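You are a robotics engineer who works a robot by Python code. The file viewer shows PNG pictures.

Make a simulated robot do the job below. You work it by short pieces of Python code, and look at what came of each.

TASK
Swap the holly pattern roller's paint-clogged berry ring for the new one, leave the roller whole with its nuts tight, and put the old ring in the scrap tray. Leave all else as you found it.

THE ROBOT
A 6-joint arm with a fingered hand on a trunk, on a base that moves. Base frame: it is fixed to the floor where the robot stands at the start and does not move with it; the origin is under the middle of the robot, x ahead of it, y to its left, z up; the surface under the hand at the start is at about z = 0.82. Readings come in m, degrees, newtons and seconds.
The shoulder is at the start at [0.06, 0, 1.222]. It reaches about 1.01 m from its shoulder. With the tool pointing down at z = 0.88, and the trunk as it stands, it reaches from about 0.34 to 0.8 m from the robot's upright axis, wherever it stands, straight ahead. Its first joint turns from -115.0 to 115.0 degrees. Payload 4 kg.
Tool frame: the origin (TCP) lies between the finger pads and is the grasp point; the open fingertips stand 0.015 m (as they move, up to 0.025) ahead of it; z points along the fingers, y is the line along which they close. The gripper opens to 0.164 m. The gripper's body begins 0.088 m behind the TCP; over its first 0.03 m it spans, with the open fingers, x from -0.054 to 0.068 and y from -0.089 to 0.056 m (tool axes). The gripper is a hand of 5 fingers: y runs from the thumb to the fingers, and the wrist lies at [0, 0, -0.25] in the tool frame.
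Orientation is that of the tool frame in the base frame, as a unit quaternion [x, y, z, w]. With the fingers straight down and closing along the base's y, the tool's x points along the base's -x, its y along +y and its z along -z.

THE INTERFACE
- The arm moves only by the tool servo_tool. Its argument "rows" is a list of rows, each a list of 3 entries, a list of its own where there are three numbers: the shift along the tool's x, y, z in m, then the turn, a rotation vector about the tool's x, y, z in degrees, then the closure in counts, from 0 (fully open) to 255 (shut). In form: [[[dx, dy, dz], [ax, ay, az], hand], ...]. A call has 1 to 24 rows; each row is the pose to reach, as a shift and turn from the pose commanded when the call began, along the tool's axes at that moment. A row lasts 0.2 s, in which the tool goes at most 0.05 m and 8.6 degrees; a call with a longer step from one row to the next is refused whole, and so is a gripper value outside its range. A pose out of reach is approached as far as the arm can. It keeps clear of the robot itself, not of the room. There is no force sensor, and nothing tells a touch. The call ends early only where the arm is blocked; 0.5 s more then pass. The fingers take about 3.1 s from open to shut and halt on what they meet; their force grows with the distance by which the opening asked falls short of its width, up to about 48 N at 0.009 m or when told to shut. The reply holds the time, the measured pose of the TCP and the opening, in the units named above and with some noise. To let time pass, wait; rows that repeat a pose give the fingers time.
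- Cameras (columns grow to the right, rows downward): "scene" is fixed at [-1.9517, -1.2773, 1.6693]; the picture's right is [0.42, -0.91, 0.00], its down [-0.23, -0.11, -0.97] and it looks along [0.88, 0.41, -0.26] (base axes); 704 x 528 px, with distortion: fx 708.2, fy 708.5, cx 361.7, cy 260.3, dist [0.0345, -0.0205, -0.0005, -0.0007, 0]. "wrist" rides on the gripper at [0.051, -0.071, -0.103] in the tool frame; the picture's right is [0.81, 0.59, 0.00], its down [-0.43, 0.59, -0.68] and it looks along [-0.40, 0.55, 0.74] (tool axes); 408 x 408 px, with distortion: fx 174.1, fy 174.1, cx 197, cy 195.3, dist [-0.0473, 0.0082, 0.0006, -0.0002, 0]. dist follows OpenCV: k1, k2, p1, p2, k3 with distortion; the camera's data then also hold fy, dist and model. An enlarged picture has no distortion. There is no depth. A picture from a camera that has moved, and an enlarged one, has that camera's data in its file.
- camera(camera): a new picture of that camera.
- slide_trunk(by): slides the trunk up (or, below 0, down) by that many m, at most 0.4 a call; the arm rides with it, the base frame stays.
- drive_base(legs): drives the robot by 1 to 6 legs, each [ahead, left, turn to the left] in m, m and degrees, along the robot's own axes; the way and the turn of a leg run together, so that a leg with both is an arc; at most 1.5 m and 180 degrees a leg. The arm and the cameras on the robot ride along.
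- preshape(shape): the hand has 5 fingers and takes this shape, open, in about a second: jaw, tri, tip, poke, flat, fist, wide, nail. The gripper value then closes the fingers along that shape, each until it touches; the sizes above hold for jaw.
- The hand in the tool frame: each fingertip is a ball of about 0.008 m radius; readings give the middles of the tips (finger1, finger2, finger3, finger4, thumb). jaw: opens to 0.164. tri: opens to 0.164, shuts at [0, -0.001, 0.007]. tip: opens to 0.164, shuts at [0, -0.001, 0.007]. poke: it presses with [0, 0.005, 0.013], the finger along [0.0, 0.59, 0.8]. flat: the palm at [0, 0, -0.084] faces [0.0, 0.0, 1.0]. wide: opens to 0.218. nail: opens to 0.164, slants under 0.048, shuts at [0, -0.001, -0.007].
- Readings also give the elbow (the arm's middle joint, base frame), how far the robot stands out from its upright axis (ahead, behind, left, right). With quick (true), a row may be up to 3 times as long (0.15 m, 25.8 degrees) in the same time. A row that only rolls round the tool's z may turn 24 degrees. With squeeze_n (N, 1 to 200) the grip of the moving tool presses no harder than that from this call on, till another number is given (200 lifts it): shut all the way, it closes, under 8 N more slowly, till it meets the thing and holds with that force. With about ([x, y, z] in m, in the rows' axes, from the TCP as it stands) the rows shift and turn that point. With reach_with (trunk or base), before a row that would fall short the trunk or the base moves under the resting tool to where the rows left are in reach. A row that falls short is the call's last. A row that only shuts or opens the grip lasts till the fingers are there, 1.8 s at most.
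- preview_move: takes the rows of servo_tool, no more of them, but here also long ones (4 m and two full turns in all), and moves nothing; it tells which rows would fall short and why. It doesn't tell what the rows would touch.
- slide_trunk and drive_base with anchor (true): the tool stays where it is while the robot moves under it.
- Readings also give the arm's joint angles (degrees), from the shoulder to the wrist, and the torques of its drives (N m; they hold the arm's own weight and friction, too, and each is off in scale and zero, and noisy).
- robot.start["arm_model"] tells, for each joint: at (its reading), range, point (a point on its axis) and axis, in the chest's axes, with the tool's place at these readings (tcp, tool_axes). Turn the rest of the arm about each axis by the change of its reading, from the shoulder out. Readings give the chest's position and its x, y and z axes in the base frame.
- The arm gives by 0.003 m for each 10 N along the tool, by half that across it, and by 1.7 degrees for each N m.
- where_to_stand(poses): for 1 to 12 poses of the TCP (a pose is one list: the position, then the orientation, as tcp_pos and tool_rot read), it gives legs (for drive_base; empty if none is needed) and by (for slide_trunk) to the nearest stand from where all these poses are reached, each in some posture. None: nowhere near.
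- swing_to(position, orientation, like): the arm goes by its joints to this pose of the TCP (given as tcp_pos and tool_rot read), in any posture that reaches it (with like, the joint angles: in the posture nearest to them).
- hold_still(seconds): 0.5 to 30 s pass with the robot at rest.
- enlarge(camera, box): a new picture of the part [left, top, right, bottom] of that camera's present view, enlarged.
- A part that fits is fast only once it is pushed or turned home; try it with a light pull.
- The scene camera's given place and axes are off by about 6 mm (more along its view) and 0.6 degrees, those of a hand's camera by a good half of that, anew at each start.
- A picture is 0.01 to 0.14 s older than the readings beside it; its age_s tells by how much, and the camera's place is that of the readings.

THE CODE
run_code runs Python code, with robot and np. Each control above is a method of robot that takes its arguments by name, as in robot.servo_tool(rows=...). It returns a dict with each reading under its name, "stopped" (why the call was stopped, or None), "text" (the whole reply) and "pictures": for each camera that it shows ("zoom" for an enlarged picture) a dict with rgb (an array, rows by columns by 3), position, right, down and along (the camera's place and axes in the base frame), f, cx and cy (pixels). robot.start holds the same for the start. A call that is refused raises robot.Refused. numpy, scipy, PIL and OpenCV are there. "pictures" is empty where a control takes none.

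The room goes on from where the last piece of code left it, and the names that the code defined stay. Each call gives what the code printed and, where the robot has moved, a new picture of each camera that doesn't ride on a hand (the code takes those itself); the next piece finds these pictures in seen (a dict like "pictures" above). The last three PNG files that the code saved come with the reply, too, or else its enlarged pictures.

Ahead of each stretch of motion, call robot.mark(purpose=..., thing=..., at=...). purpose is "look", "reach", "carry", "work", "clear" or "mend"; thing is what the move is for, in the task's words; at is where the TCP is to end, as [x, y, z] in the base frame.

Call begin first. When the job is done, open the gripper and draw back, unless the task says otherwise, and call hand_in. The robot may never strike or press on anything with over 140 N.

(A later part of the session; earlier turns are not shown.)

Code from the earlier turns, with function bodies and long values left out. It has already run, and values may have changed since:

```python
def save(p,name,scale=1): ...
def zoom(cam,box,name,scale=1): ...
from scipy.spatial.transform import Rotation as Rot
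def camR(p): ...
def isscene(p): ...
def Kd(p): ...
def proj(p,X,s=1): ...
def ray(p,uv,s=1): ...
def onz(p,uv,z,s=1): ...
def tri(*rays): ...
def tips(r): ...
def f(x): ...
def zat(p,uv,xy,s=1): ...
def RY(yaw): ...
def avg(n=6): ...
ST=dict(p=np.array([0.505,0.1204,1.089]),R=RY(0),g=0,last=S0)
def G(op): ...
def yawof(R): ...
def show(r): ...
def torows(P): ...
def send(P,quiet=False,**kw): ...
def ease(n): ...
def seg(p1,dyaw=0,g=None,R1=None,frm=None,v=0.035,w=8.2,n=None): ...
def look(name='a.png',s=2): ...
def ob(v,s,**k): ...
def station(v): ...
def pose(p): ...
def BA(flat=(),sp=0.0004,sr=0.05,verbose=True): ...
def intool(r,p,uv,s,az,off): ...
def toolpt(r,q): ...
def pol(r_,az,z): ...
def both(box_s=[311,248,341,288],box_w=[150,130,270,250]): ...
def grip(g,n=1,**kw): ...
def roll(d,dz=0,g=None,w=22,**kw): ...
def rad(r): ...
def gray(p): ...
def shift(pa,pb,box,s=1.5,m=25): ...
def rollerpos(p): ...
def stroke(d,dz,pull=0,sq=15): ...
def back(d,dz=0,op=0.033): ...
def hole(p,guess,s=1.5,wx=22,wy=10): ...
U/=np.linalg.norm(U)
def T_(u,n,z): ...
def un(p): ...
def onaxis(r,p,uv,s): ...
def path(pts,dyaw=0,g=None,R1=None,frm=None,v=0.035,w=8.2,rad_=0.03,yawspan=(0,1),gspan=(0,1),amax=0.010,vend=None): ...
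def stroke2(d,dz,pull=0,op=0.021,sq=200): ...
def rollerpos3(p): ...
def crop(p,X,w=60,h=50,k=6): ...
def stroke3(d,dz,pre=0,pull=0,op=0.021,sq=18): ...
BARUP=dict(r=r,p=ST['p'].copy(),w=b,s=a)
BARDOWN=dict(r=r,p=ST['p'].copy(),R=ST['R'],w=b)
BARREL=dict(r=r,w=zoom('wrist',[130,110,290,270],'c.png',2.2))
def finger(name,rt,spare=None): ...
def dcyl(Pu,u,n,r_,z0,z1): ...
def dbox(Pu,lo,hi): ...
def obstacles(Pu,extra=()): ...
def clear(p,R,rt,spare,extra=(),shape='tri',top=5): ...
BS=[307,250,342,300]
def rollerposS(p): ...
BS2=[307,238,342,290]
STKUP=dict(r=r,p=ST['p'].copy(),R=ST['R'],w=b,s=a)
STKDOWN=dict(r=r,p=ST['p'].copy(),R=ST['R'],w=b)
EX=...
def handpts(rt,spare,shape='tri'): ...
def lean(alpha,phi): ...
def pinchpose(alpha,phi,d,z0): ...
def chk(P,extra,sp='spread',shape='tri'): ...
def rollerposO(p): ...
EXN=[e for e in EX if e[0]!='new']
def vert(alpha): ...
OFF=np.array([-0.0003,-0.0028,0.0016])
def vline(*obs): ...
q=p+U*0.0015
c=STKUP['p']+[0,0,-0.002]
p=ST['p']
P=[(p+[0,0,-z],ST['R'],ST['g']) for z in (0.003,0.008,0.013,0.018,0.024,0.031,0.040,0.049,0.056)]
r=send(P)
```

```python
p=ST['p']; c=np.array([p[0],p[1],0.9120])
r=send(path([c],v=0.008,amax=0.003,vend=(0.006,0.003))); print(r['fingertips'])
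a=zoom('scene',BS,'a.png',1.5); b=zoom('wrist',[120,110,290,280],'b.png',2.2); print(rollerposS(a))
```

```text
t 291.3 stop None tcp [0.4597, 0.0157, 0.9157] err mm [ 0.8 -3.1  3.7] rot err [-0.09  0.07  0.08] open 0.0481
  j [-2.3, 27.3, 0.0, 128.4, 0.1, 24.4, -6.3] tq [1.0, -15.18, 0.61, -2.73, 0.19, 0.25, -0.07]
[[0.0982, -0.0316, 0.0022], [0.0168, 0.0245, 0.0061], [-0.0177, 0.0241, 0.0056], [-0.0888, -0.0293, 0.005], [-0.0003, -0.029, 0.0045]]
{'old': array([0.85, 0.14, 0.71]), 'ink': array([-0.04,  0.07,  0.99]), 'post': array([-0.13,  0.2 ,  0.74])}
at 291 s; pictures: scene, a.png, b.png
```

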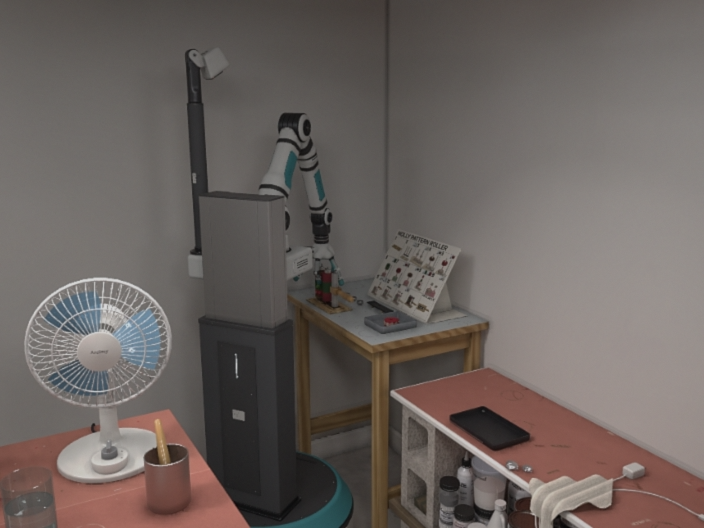

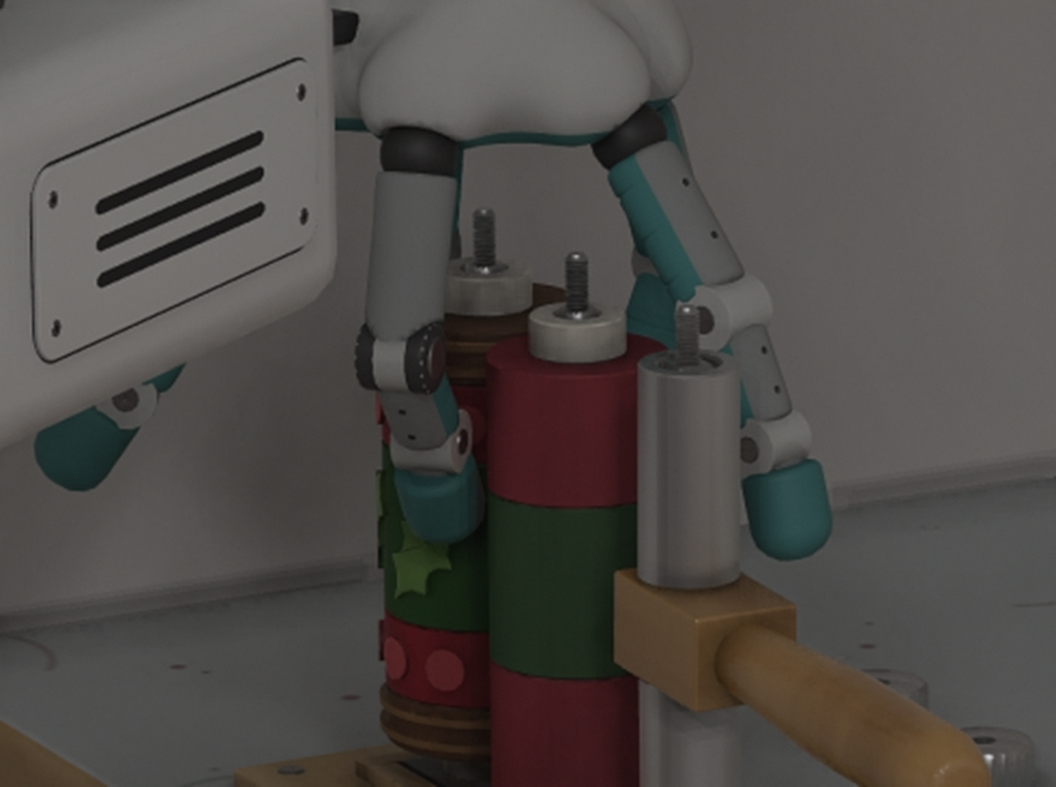

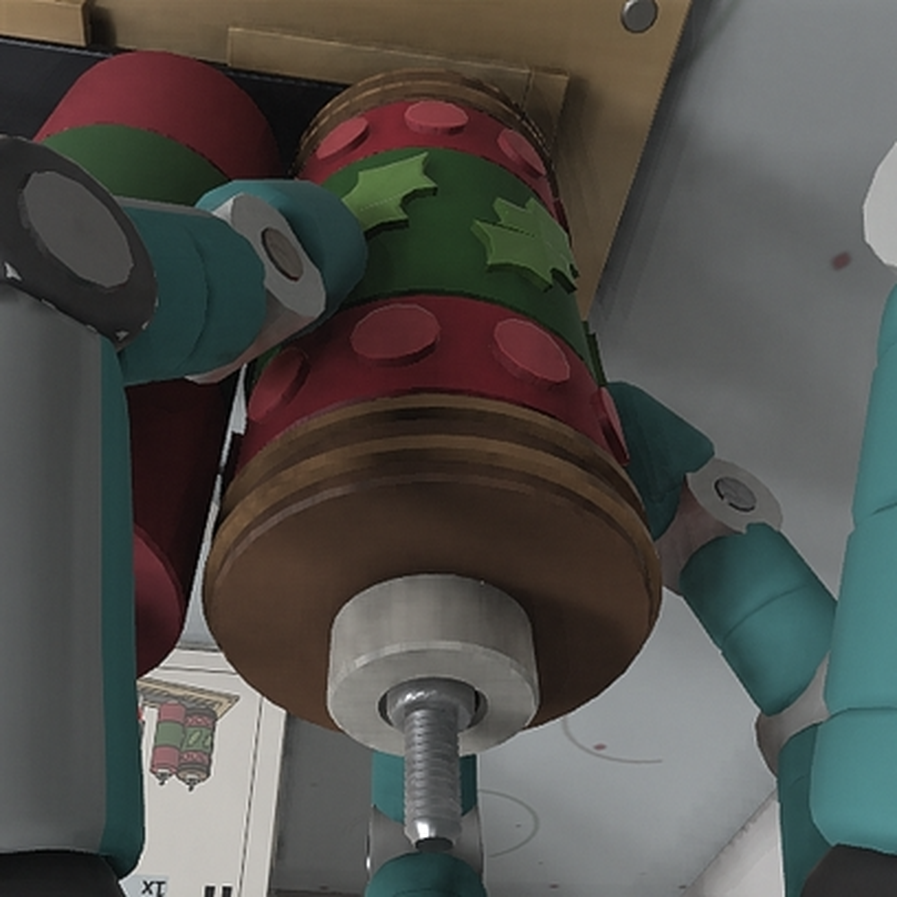

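```python
p=robot.camera(camera='scene')['pictures']['scene']; save(p,'a.png',1.5)
z=zoom('scene',[290,230,410,320],'b.png',1.5)
w=robot.camera(camera='wrist')['pictures']['wrist']; save(w,'c.png',2)
```

```text
at 291 s; pictures: a.png, b.png, c.png
```

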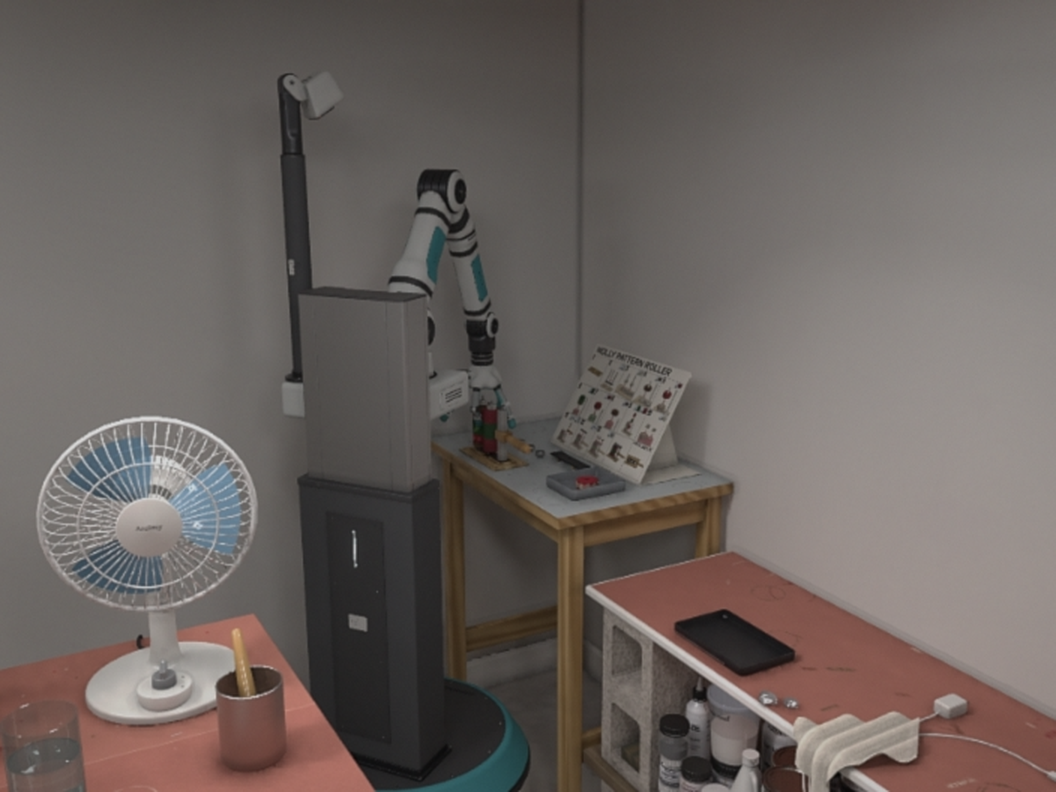

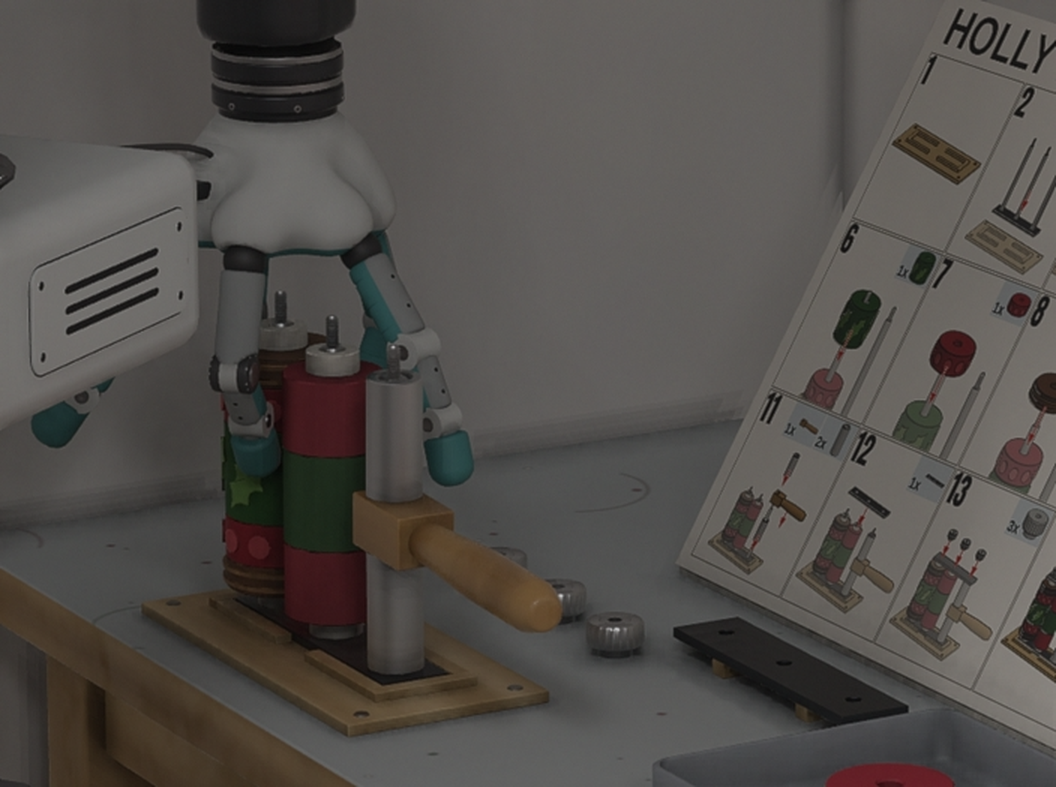

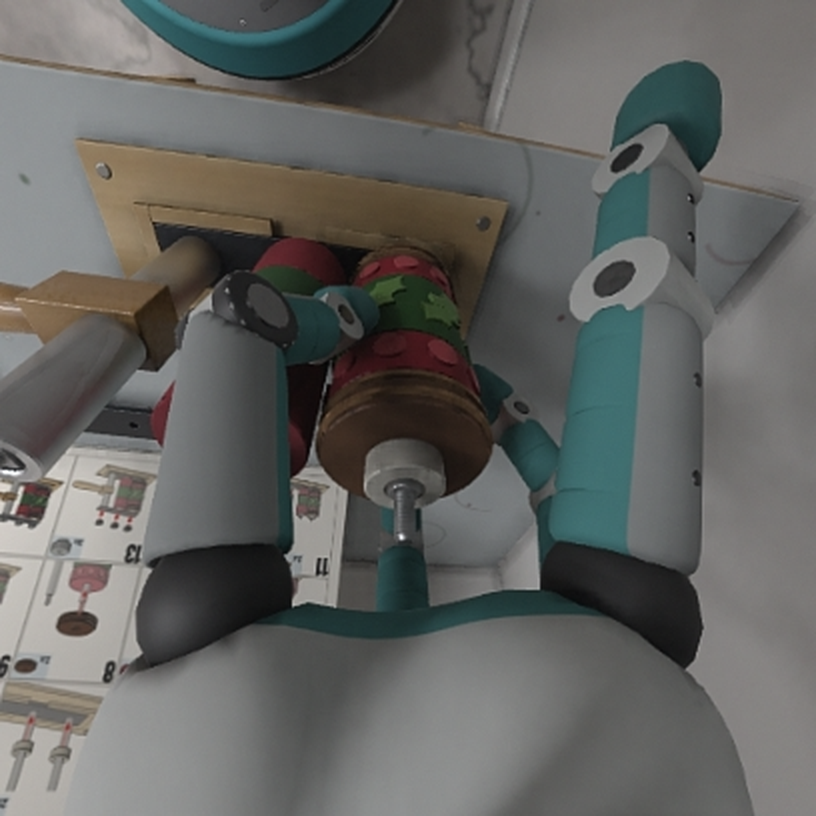

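```python
EXB=[e for e in EX if e[0].startswith('nut')]
p0=ST['p'].copy(); R_=ST['R']
P=[(p0,R_,G(0.069))]
pb=BARDOWN['p'].copy()
hover=pb+[0,0,0.035]
P1=path([p0+[0,0,0.135],np.r_[pb[:2],p0[2]+0.135]*[1,1,1]+[0,0,0],hover],dyaw=54.0-yawof(R_),g=G(0.054),frm=P[-1],v=0.04,rad_=0.03,yawspan=(0.22,0.85),gspan=(0.3,0.8))
print(len(P1)); 
for q,R,g in P1: print(np.round(q,4),round(yawof(R),1),round(g))
print(chk(P+P1,EXB))
```

```text
27
[0.4589 0.0188 0.9188] -81.6 148
[0.4589 0.0188 0.9352] -81.6 148
[0.4589 0.0188 0.9612] -81.6 148
[0.4589 0.0188 0.9933] -81.6 148
[0.4589 0.0187 1.0173] -81.6 148
[0.459  0.0136 1.0365] -78.9 148
[ 0.4591 -0.0033  1.0463] -70.9 148
[ 0.4592 -0.0235  1.047 ] -62.8 148
[ 0.4594 -0.0437  1.047 ] -54.8 150
[ 0.4595 -0.0639  1.047 ] -46.7 152
[ 0.4597 -0.0841  1.047 ] -38.7 153
[ 0.4598 -0.1043  1.047 ] -30.6 155
[ 0.4599 -0.1245  1.047 ] -22.6 157
[ 0.4601 -0.1447  1.047 ] -14.5 159
[ 0.4602 -0.1649  1.047 ] -6.5 160
[ 0.4604 -0.1851  1.047 ] 1.5 162
[ 0.4605 -0.2053  1.0468] 9.6 164
[ 0.4606 -0.2234  1.0387] 17.6 165
[ 0.4607 -0.2301  1.0201] 25.7 167
[ 0.4607 -0.2302  0.9999] 33.7 169
[ 0.4607 -0.2302  0.9797] 41.8 171
[ 0.4607 -0.2302  0.9595] 49.8 171
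[ 0.4607 -0.2302  0.9393] 54.0 171
[ 0.4607 -0.2302  0.9168] 54.0 171
[ 0.4607 -0.2302  0.8912] 54.0 171
[ 0.4607 -0.2302  0.8748] 54.0 171
[ 0.4607 -0.2302  0.868 ] 54.0 171
[((4.3, 'th', 'ink'), 0), ((4.3, 'th', 'ink'), 1), ((4.3, 'th', 'ink'), 2), ((5.1, 'th', 'ink'), 3), ((25.5, 'th', 'inksp'), 4)]
at 291 s; pictures: none, as the robot has not moved
```

```python
P1=path([p0+[0,0,0.135],[0.465,-0.14,1.03],np.r_[pb[:2],0.93],hover],dyaw=54.0-yawof(R_),g=G(0.054),frm=P[-1],v=0.04,rad_=0.04,yawspan=(0.24,0.88),gspan=(0.3,0.8))
print(len(P1), chk(P1[5:],EXB), np.round([q for q,_,_ in P1[3:8]],4))
ok=chk(P1[5:],EXB)[0][0][0]>12
if ok:
    robot.mark(purpose='clear',thing='holly sleeve',at=[0.4589,0.0188,1.03])
    r=send(P+P1[:0]); print(rad(r))
    a=zoom('scene',[300,240,350,310],'a.png',1.5); w=look('b.png')
```

```text
26 [((32.4, 'th', 'card'), 20), ((35.7, 'th', 'card'), 19), ((43.8, 'th', 'card'), 18), ((44.9, 'th', 'inkrod'), 0), ((49.2, 'th', 'inkrod'), 1)] [[ 0.4589  0.0188  0.9922]
 [ 0.459   0.0184  1.0135]
 [ 0.4592  0.0133  1.0304]
 [ 0.4597 -0.0005  1.0411]
 [ 0.4604 -0.0181  1.0429]]
t 293.0 stop None tcp [0.4585, 0.0162, 0.9128] err mm [-0.4 -2.6  0.8] rot err [-0.01  0.16  0.08] open 0.0684
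  j [-2.2, 27.5, 0.0, 128.5, 0.1, 24.2, -6.3] tq [0.79, -16.17, 0.74, -4.2, 0.24, -0.03, -0.1]
(array([115.8,  41.3,  42.6, 117.2,  42.4]), array([ -8.2,   6.8,   5.9, -10.5,   6.3]))
at 293 s; pictures: scene, a.png, b.png
```

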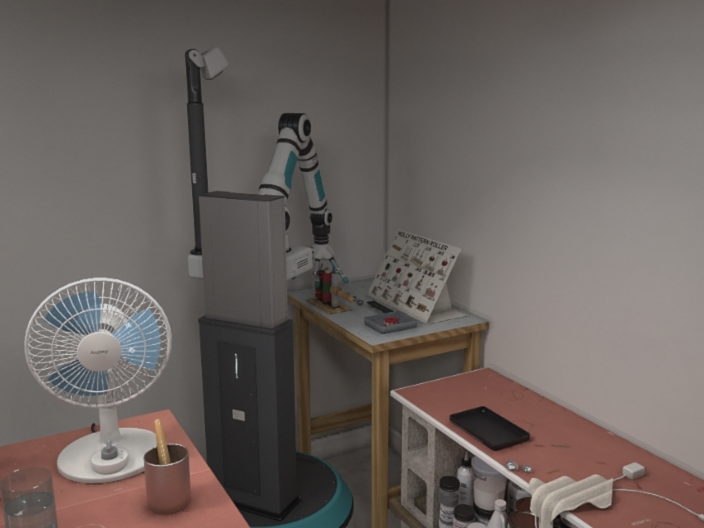

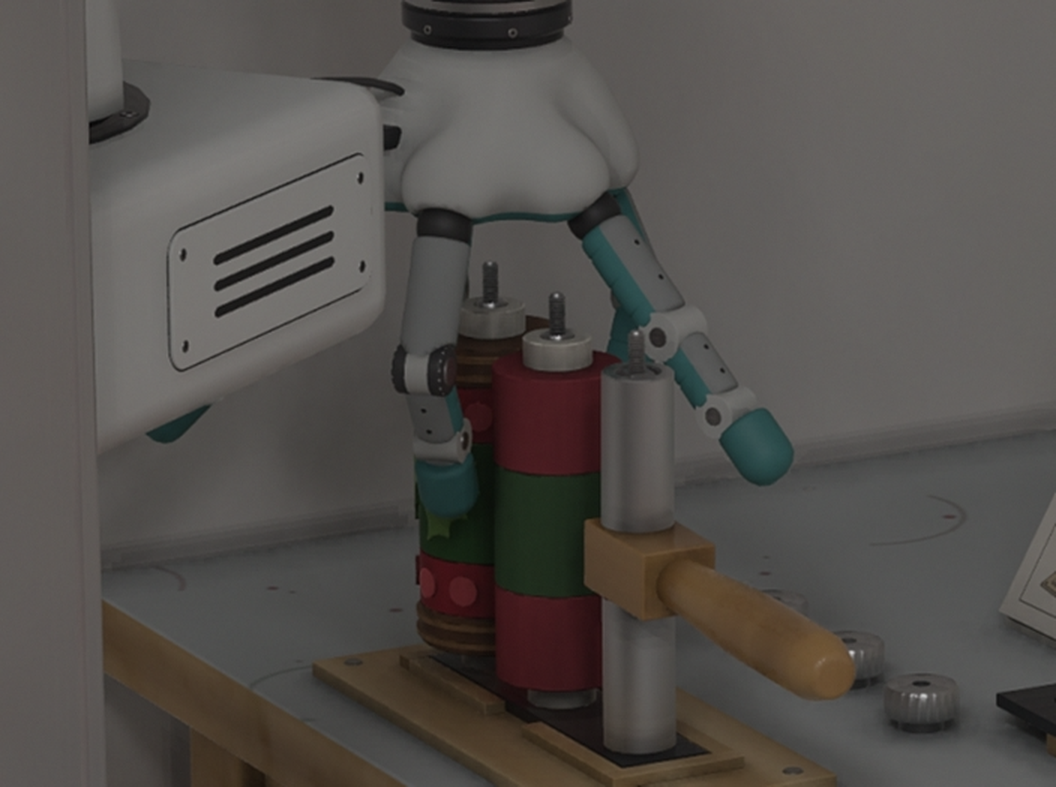

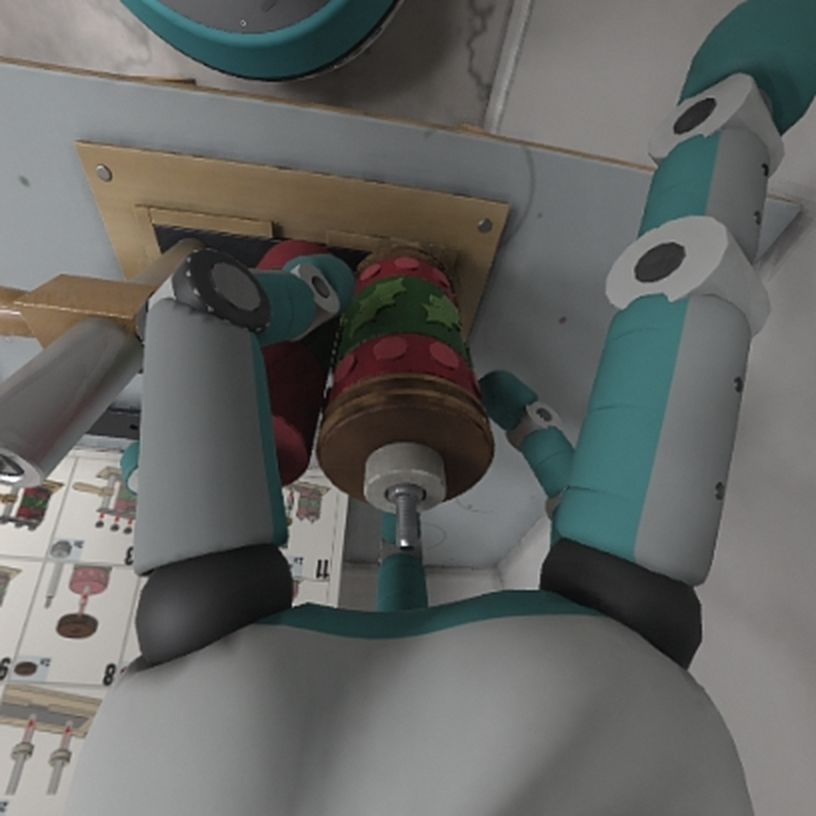

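```python
send(P1[:5],quiet=True) if False else None
robot.mark(purpose='reach',thing='top bar',at=list(np.round(pb,4)))
r=send(P1[:24],quiet=True) if False else None
P1=path([p0+[0,0,0.135],[0.465,-0.14,1.03],np.r_[pb[:2],0.93],hover],dyaw=54.0-yawof(R_),g=G(0.054),v=0.045,rad_=0.04,yawspan=(0.24,0.92),gspan=(0.3,0.8),w=8.5,amax=0.012)
print(len(P1), chk(P1[4:],EXB), np.round([q for q,_,_ in P1[2:7]],4),[round(yawof(R),1) for _,R,_ in P1[2:7]])
r=send(P1); print(rad(r))
a=zoom('scene',[355,280,405,330],'a.png',1.5); w=look('b.png'); save(BARREL['w'],'c.png',2)
```

```text
24 [((32.4, 'th', 'card'), 19), ((36.1, 'th', 'card'), 18), ((40.6, 'th', 'inkrod'), 0), ((45.1, 'th', 'card'), 17), ((47.7, 'th', 'inkrod'), 1)] [[ 0.4589  0.0188  0.9698]
 [ 0.4589  0.0188  1.0004]
 [ 0.459   0.0171  1.0211]
 [ 0.4594  0.0071  1.0374]
 [ 0.4601 -0.0114  1.043 ]] [np.float64(-81.6), np.float64(-81.6), np.float64(-81.6), np.float64(-74.6), np.float64(-66.2)]
t 298.3 stop None tcp [0.4616, -0.233, 0.8714] err mm [ 0.9 -2.8  3.4] rot err [-0.52  0.51 -0.25] open 0.0563
  j [29.9, 39.6, 0.0, 115.0, -1.7, 25.6, -172.2] tq [0.94, -20.07, 0.69, -4.04, 0.16, -0.19, -0.05]
(array([117.3,  35.7,  34.8, 118.6,  34.8]), array([ -9.8,   5.9,   7.3, -11.4,   6.4]))
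at 298 s; pictures: scene, a.png, b.png, c.png
```

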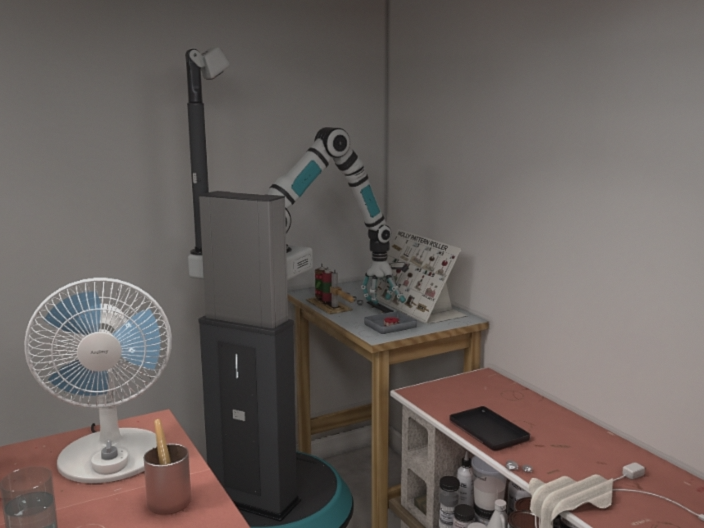

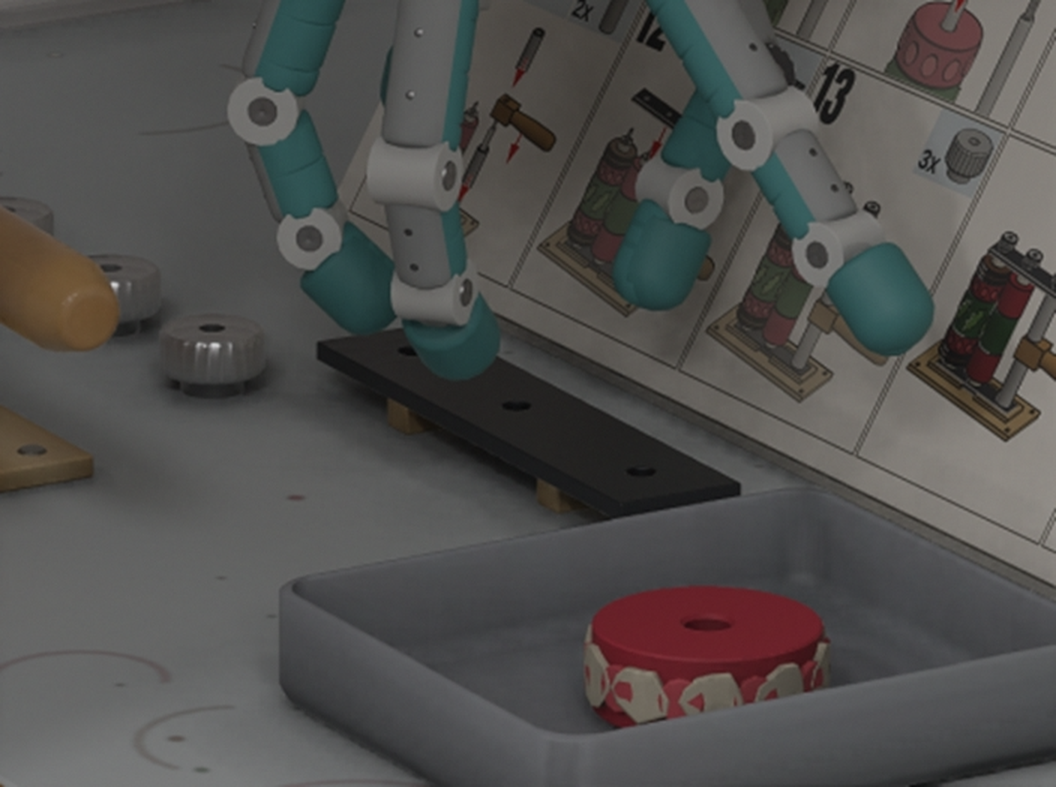

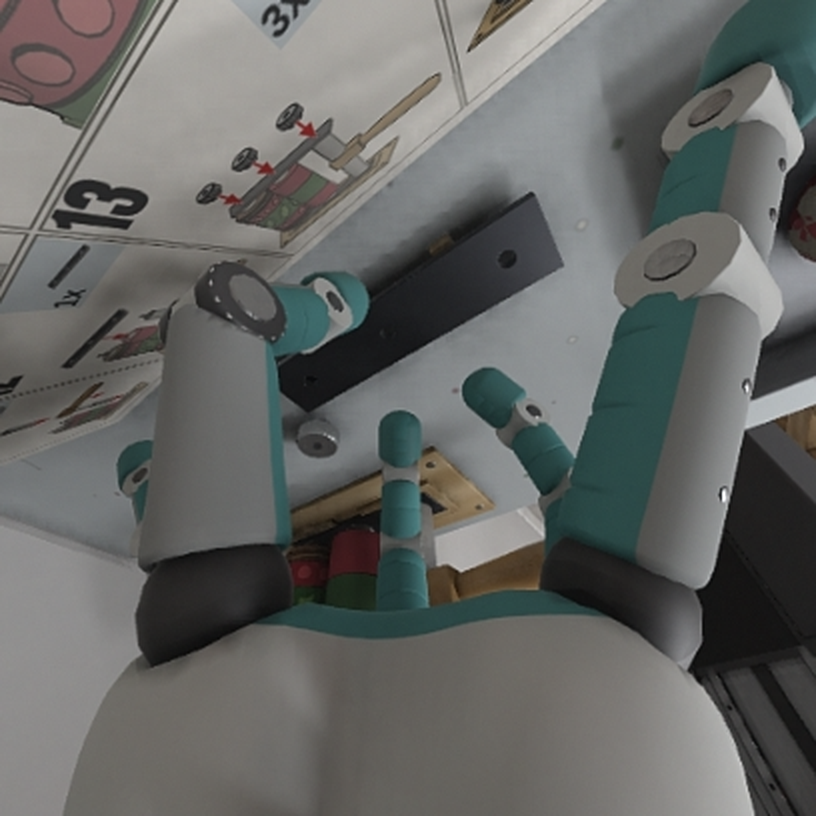

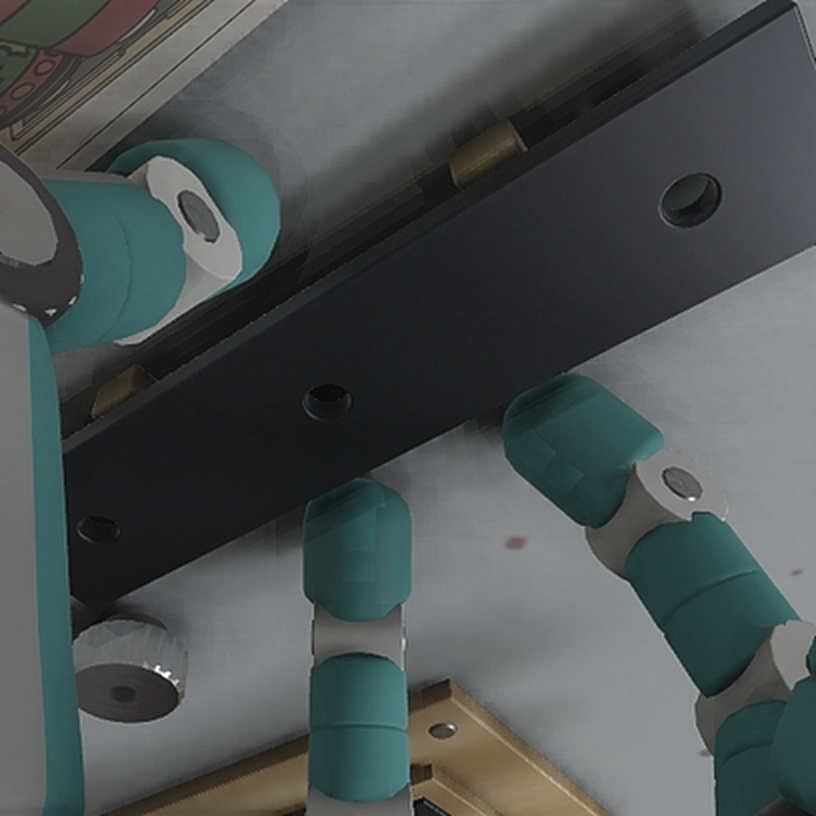

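```python
w=zoom('wrist',[130,80,290,240],'a.png',2.2)
wb=BARREL['w']
for uv in [(98,528),(327,401),(690,199)]:
    X=onz(wb,uv,0.831,2); print('rel',np.round(X,4),np.round(un(X),4),'->',proj(w,X,2.2).round())
print(un(np.array(r['tcp_pos'])))
```

```text
rel [ 0.4949 -0.1872  0.831 ] [-0.144   0.1483  0.831 ] -> [[148. 621.]]
rel [ 0.4638 -0.2291  0.831 ] [-0.1962  0.1473  0.831 ] -> [[363. 488.]]
rel [ 0.4278 -0.2777  0.831 ] [-0.2567  0.1463  0.831 ] -> [[687. 286.]]
[-0.2006  0.1478  0.8714]
at 298 s; pictures: a.png
```

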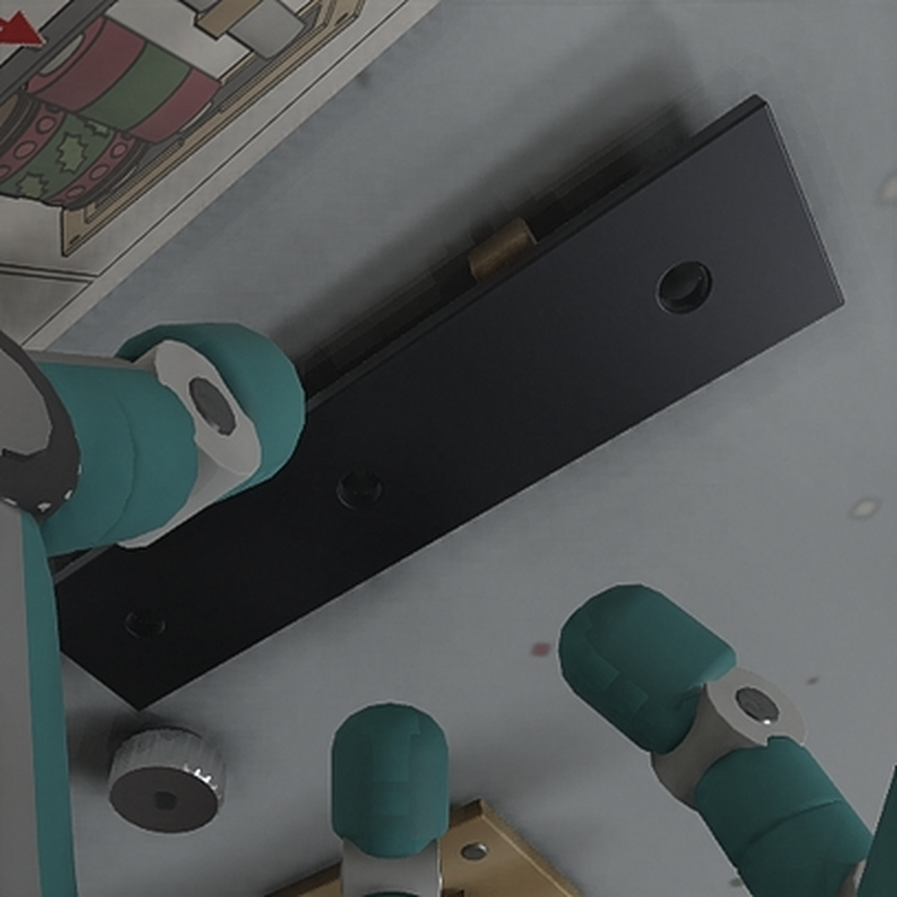

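```python
tgt=T_(-0.2005,0.1452,0.8347)-OFF
print(tgt,pb)
r=send(seg(tgt,R1=RY(53.2),v=0.015)); print(rad(r), un(np.array(r['tcp_pos'])))
a=zoom('scene',[362,290,397,320],'a.png',1.5); w=zoom('wrist',[130,110,290,270],'b.png',2.2)
```

```text
[ 0.4598 -0.2286  0.8331] [ 0.4607 -0.2302  0.833 ]
t 299.5 stop None tcp [0.4595, -0.2307, 0.836] err mm [-0.3 -2.1  2.9] rot err [-0.26  0.26  0.14] open 0.0563
  j [29.9, 44.2, 0.0, 114.0, -0.8, 21.7, -172.4] tq [1.21, -20.28, 0.53, -3.9, 0.18, -0.13, -0.08]
(array([117.3,  35.7,  34.8, 118.6,  34.8]), array([ -9.8,   5.9,   5.9, -11.4,   6.4])) [-0.2     0.1448  0.836 ]
at 299 s; pictures: scene, a.png, b.png
```

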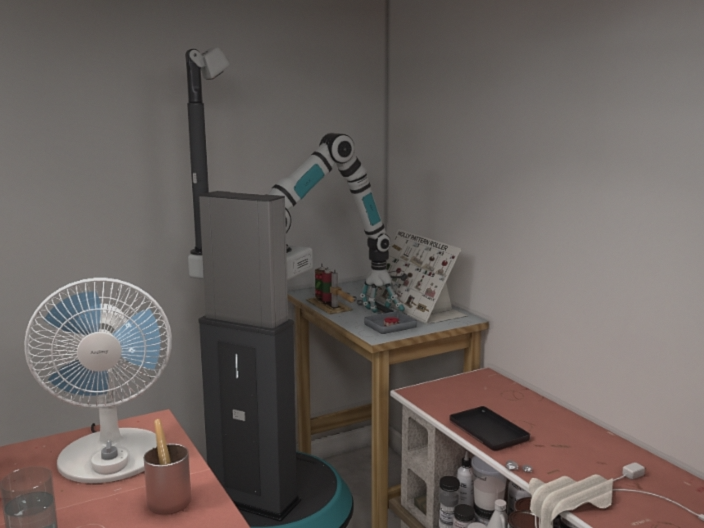

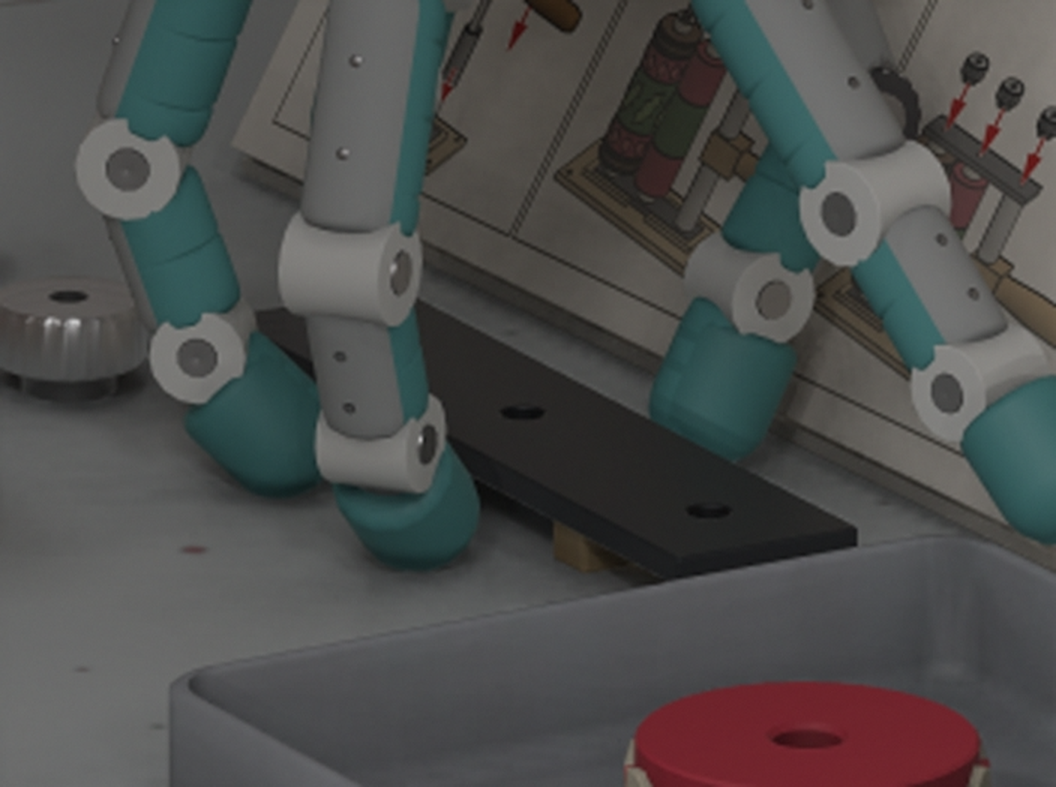

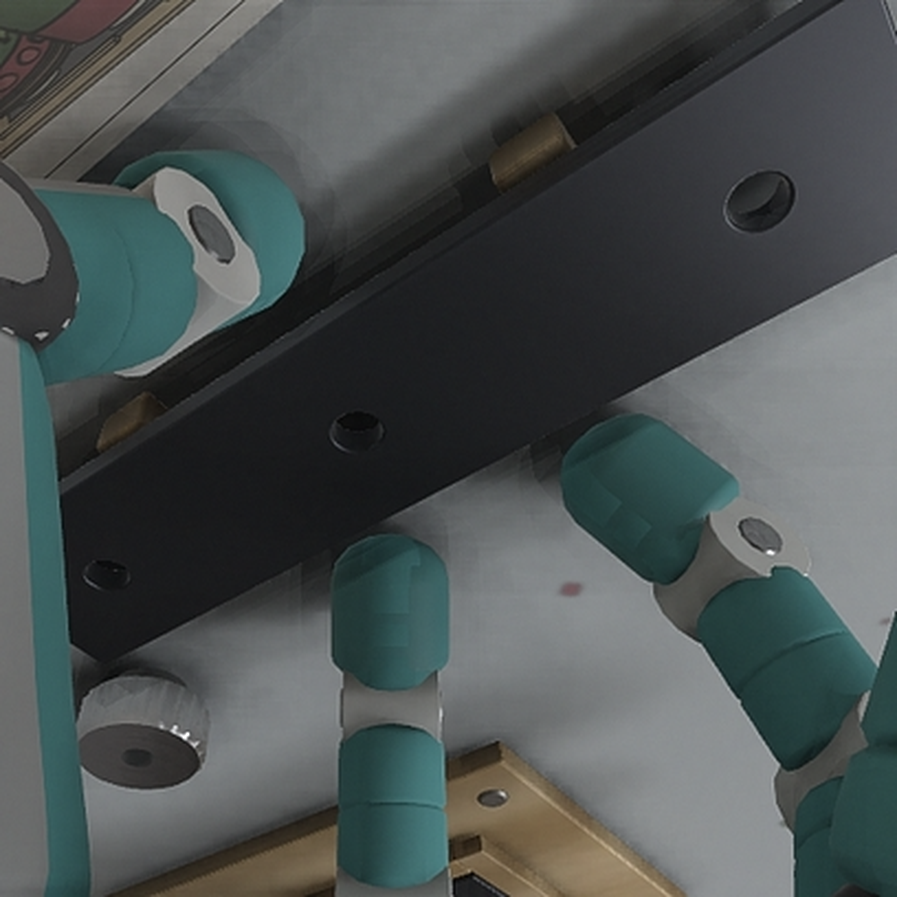

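```python
def intool(r,X):
    R=Rot.from_quat(r['tool_rot']); return np.round(R.inv().apply(np.array(X)-np.array(r['tcp_pos']))*1000,1)
def fit3(p,uvs,s,ds=(0,0.052,0.1125)):
    from scipy.optimize import least_squares
    X0=onz(p,uvs[1],0.831 if p['position'][2]<0.98 else 0.9675,s)
    def f(x):
        d=np.array([np.cos(x[3]),np.sin(x[3]),0]); return np.concatenate([(proj(p,x[:3]-d*(dd-0.052),s)[0]-uv) for dd,uv in zip(ds,uvs)])
    o=least_squares(f,np.r_[X0,np.radians(54)]); return o.x[:3],np.degrees(o.x[3]),np.round(o.fun,1)
X,ya,e=fit3(w,[(106,574),(356,431),(759,201)],2.2); print(X,ya,e,intool(r,X))
X,ya,e=fit3(BARREL['w'],[(98,528),(327,401),(690,199)],2); print(X,ya,e,intool(BARREL['r'],X))
save(BARUP['w'],'a.png',2.2); save(BARDOWN['w'],'b.png',2.2)
```

```text
[ 0.4639 -0.23    0.8326] 53.46016942050038 [ 0.1 -0.2 -0.2  0.2  0.1 -0. ] [-3.2 -3.1  3.4]
[ 0.4639 -0.2292  0.8312] 53.434984095942255 [ 0.2 -0.1 -0.4  0.   0.1  0. ] [-4.7 -1.2  4.5]
at 299 s; pictures: a.png, b.png
```

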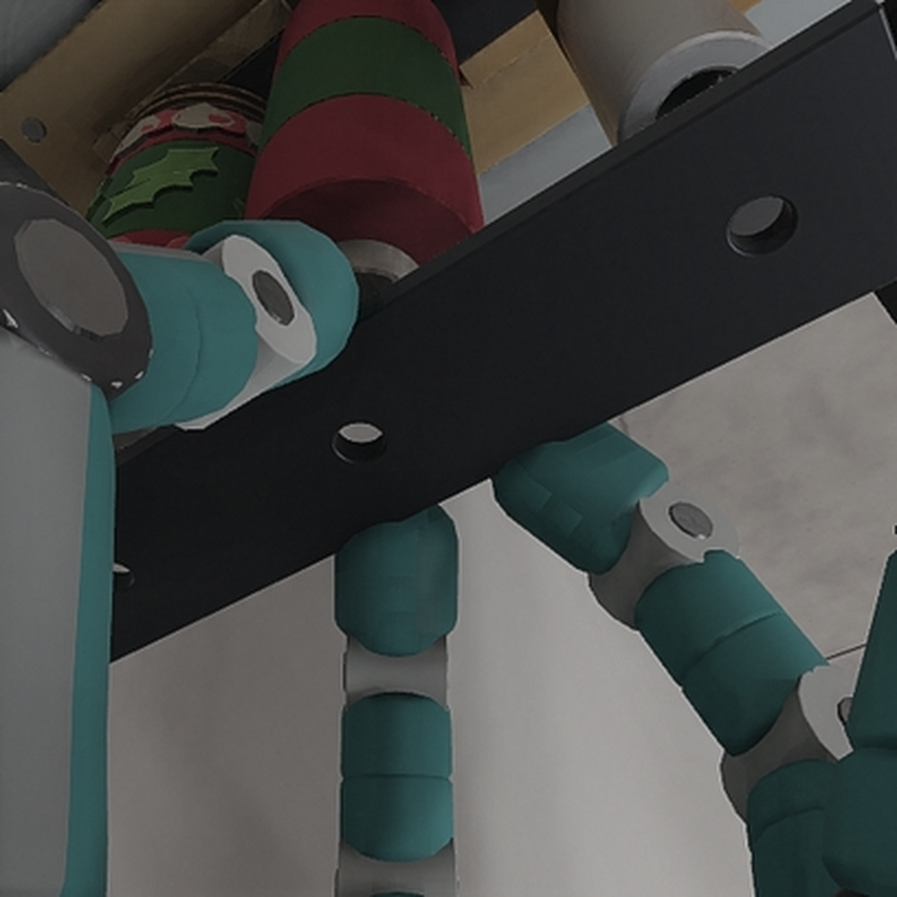

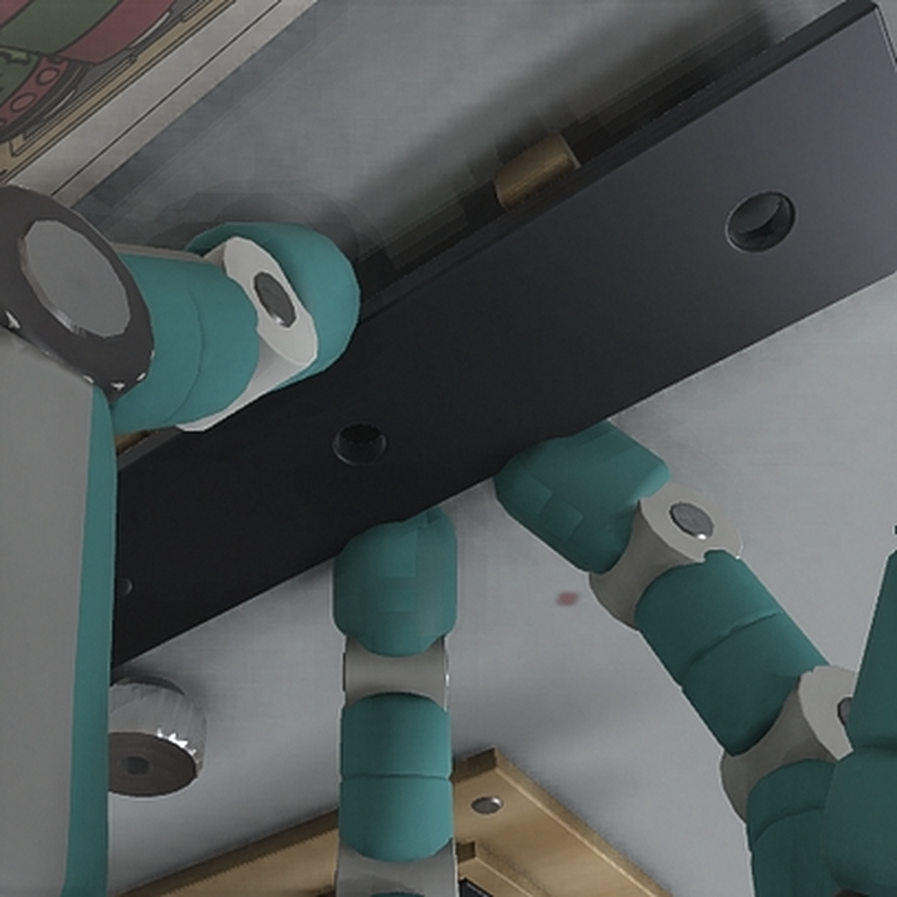

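```python
q=ST['p']+ST['R'].apply([0.0008,-0.0015,-0.0005])
P=[(q,ST['R'],ST['g']),(q,ST['R'],G(0.035))]
r=send(P,squeeze_n=7); print(rad(r), r['fingertips'])
a=zoom('scene',[362,290,397,320],'a.png',1.5); w=zoom('wrist',[130,110,290,270],'b.png',2.2)
```

```text
t 301.1 stop None tcp [0.4602, -0.2323, 0.8353] err mm [-0.3 -2.2  1.7] rot err [-0.31  0.1   0.03] open 0.0394
  j [30.0, 44.4, 0.0, 113.7, -0.9, 21.8, -172.5] tq [0.76, -20.98, 0.65, -3.9, 0.15, -0.15, -0.05]
(array([107.4,  26.7,  25.4, 107.1,  24.8]), array([-0.8,  4.8,  5.8, -1.7,  5.5])) [[0.102, -0.0336, -0.0008], [0.0149, 0.0221, 0.0048], [-0.0154, 0.0202, 0.0058], [-0.102, -0.0325, -0.0017], [0.0001, -0.0248, 0.0055]]
at 301 s; pictures: scene, a.png, b.png
```

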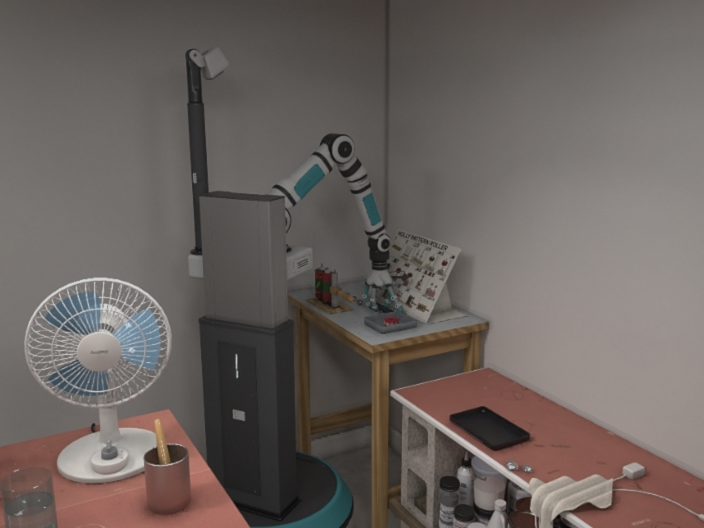

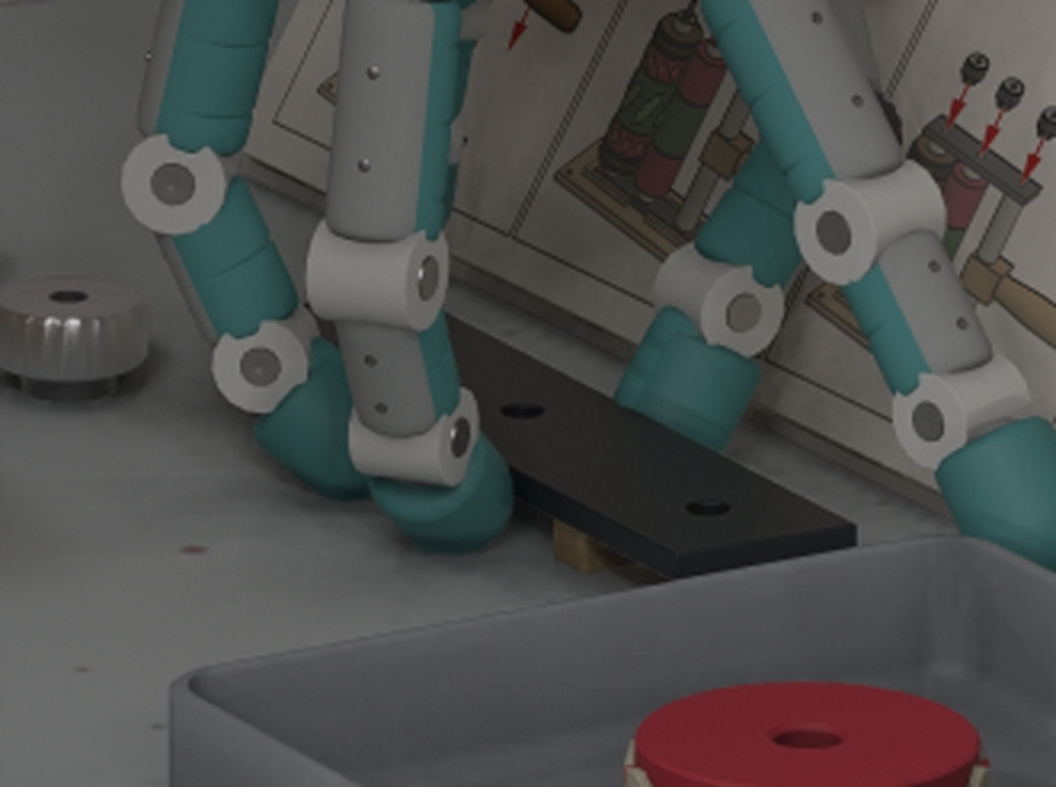

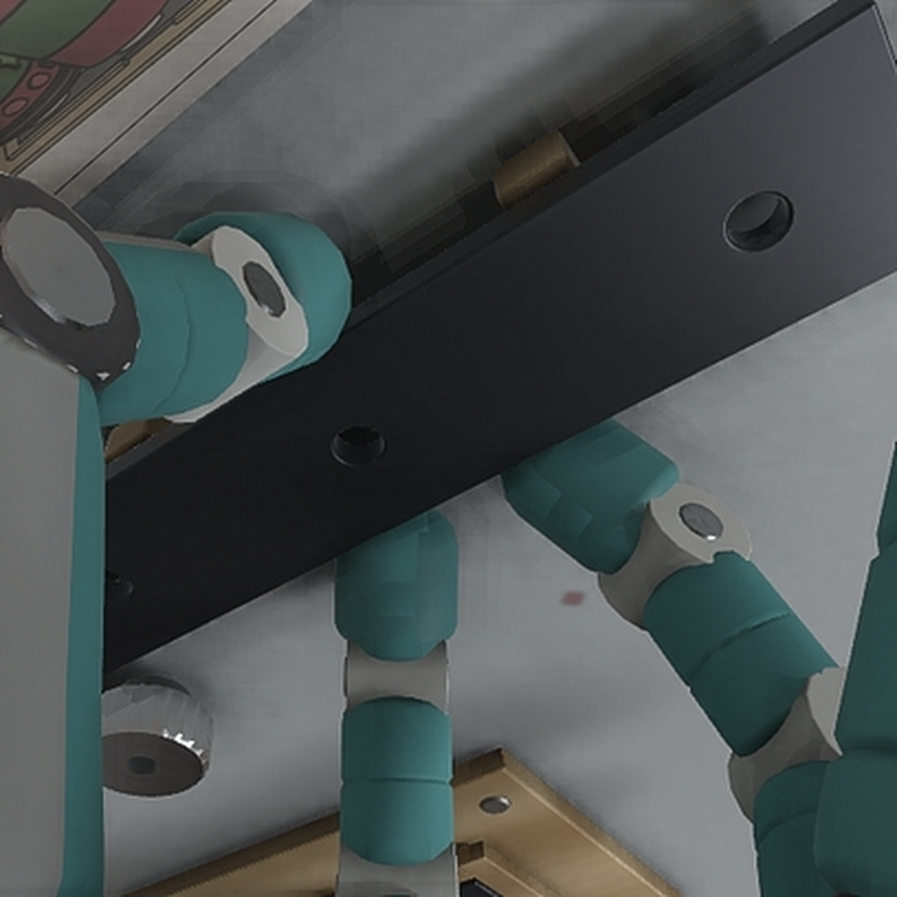

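```python
robot.mark(purpose='carry',thing='top bar',at=[0.4224,-0.0274,0.9712])
q=ST['p'].copy()
P=[(q+[0,0,dz],ST['R'],ST['g']) for dz in (0.0003,0.002,0.006,0.012,0.02,0.026)]
r=send(P); print(rad(r), r['fingertips'])
a=zoom('scene',[362,285,397,315],'a.png',1.5); w=zoom('wrist',[130,110,290,270],'b.png',2.2)
```

```text
t 302.7 stop None tcp [0.4598, -0.2341, 0.8621] err mm [-0.7 -4.   2.5] rot err [-0.41  0.05  0.03] open 0.0393
  j [30.1, 40.5, 0.0, 115.1, -0.8, 24.2, -172.7] tq [0.82, -20.22, 0.93, -4.43, 0.22, 0.01, -0.07]
(array([103.7,  25. ,  25. ,  95.6,  25.9]), array([3. , 5.8, 6.2, 5. , 6.1])) [[0.0985, -0.0323, 0.003], [0.0143, 0.0205, 0.0058], [-0.0147, 0.0202, 0.0062], [-0.091, -0.0292, 0.005], [0.0001, -0.0259, 0.0061]]
at 303 s; pictures: scene, a.png, b.png
```

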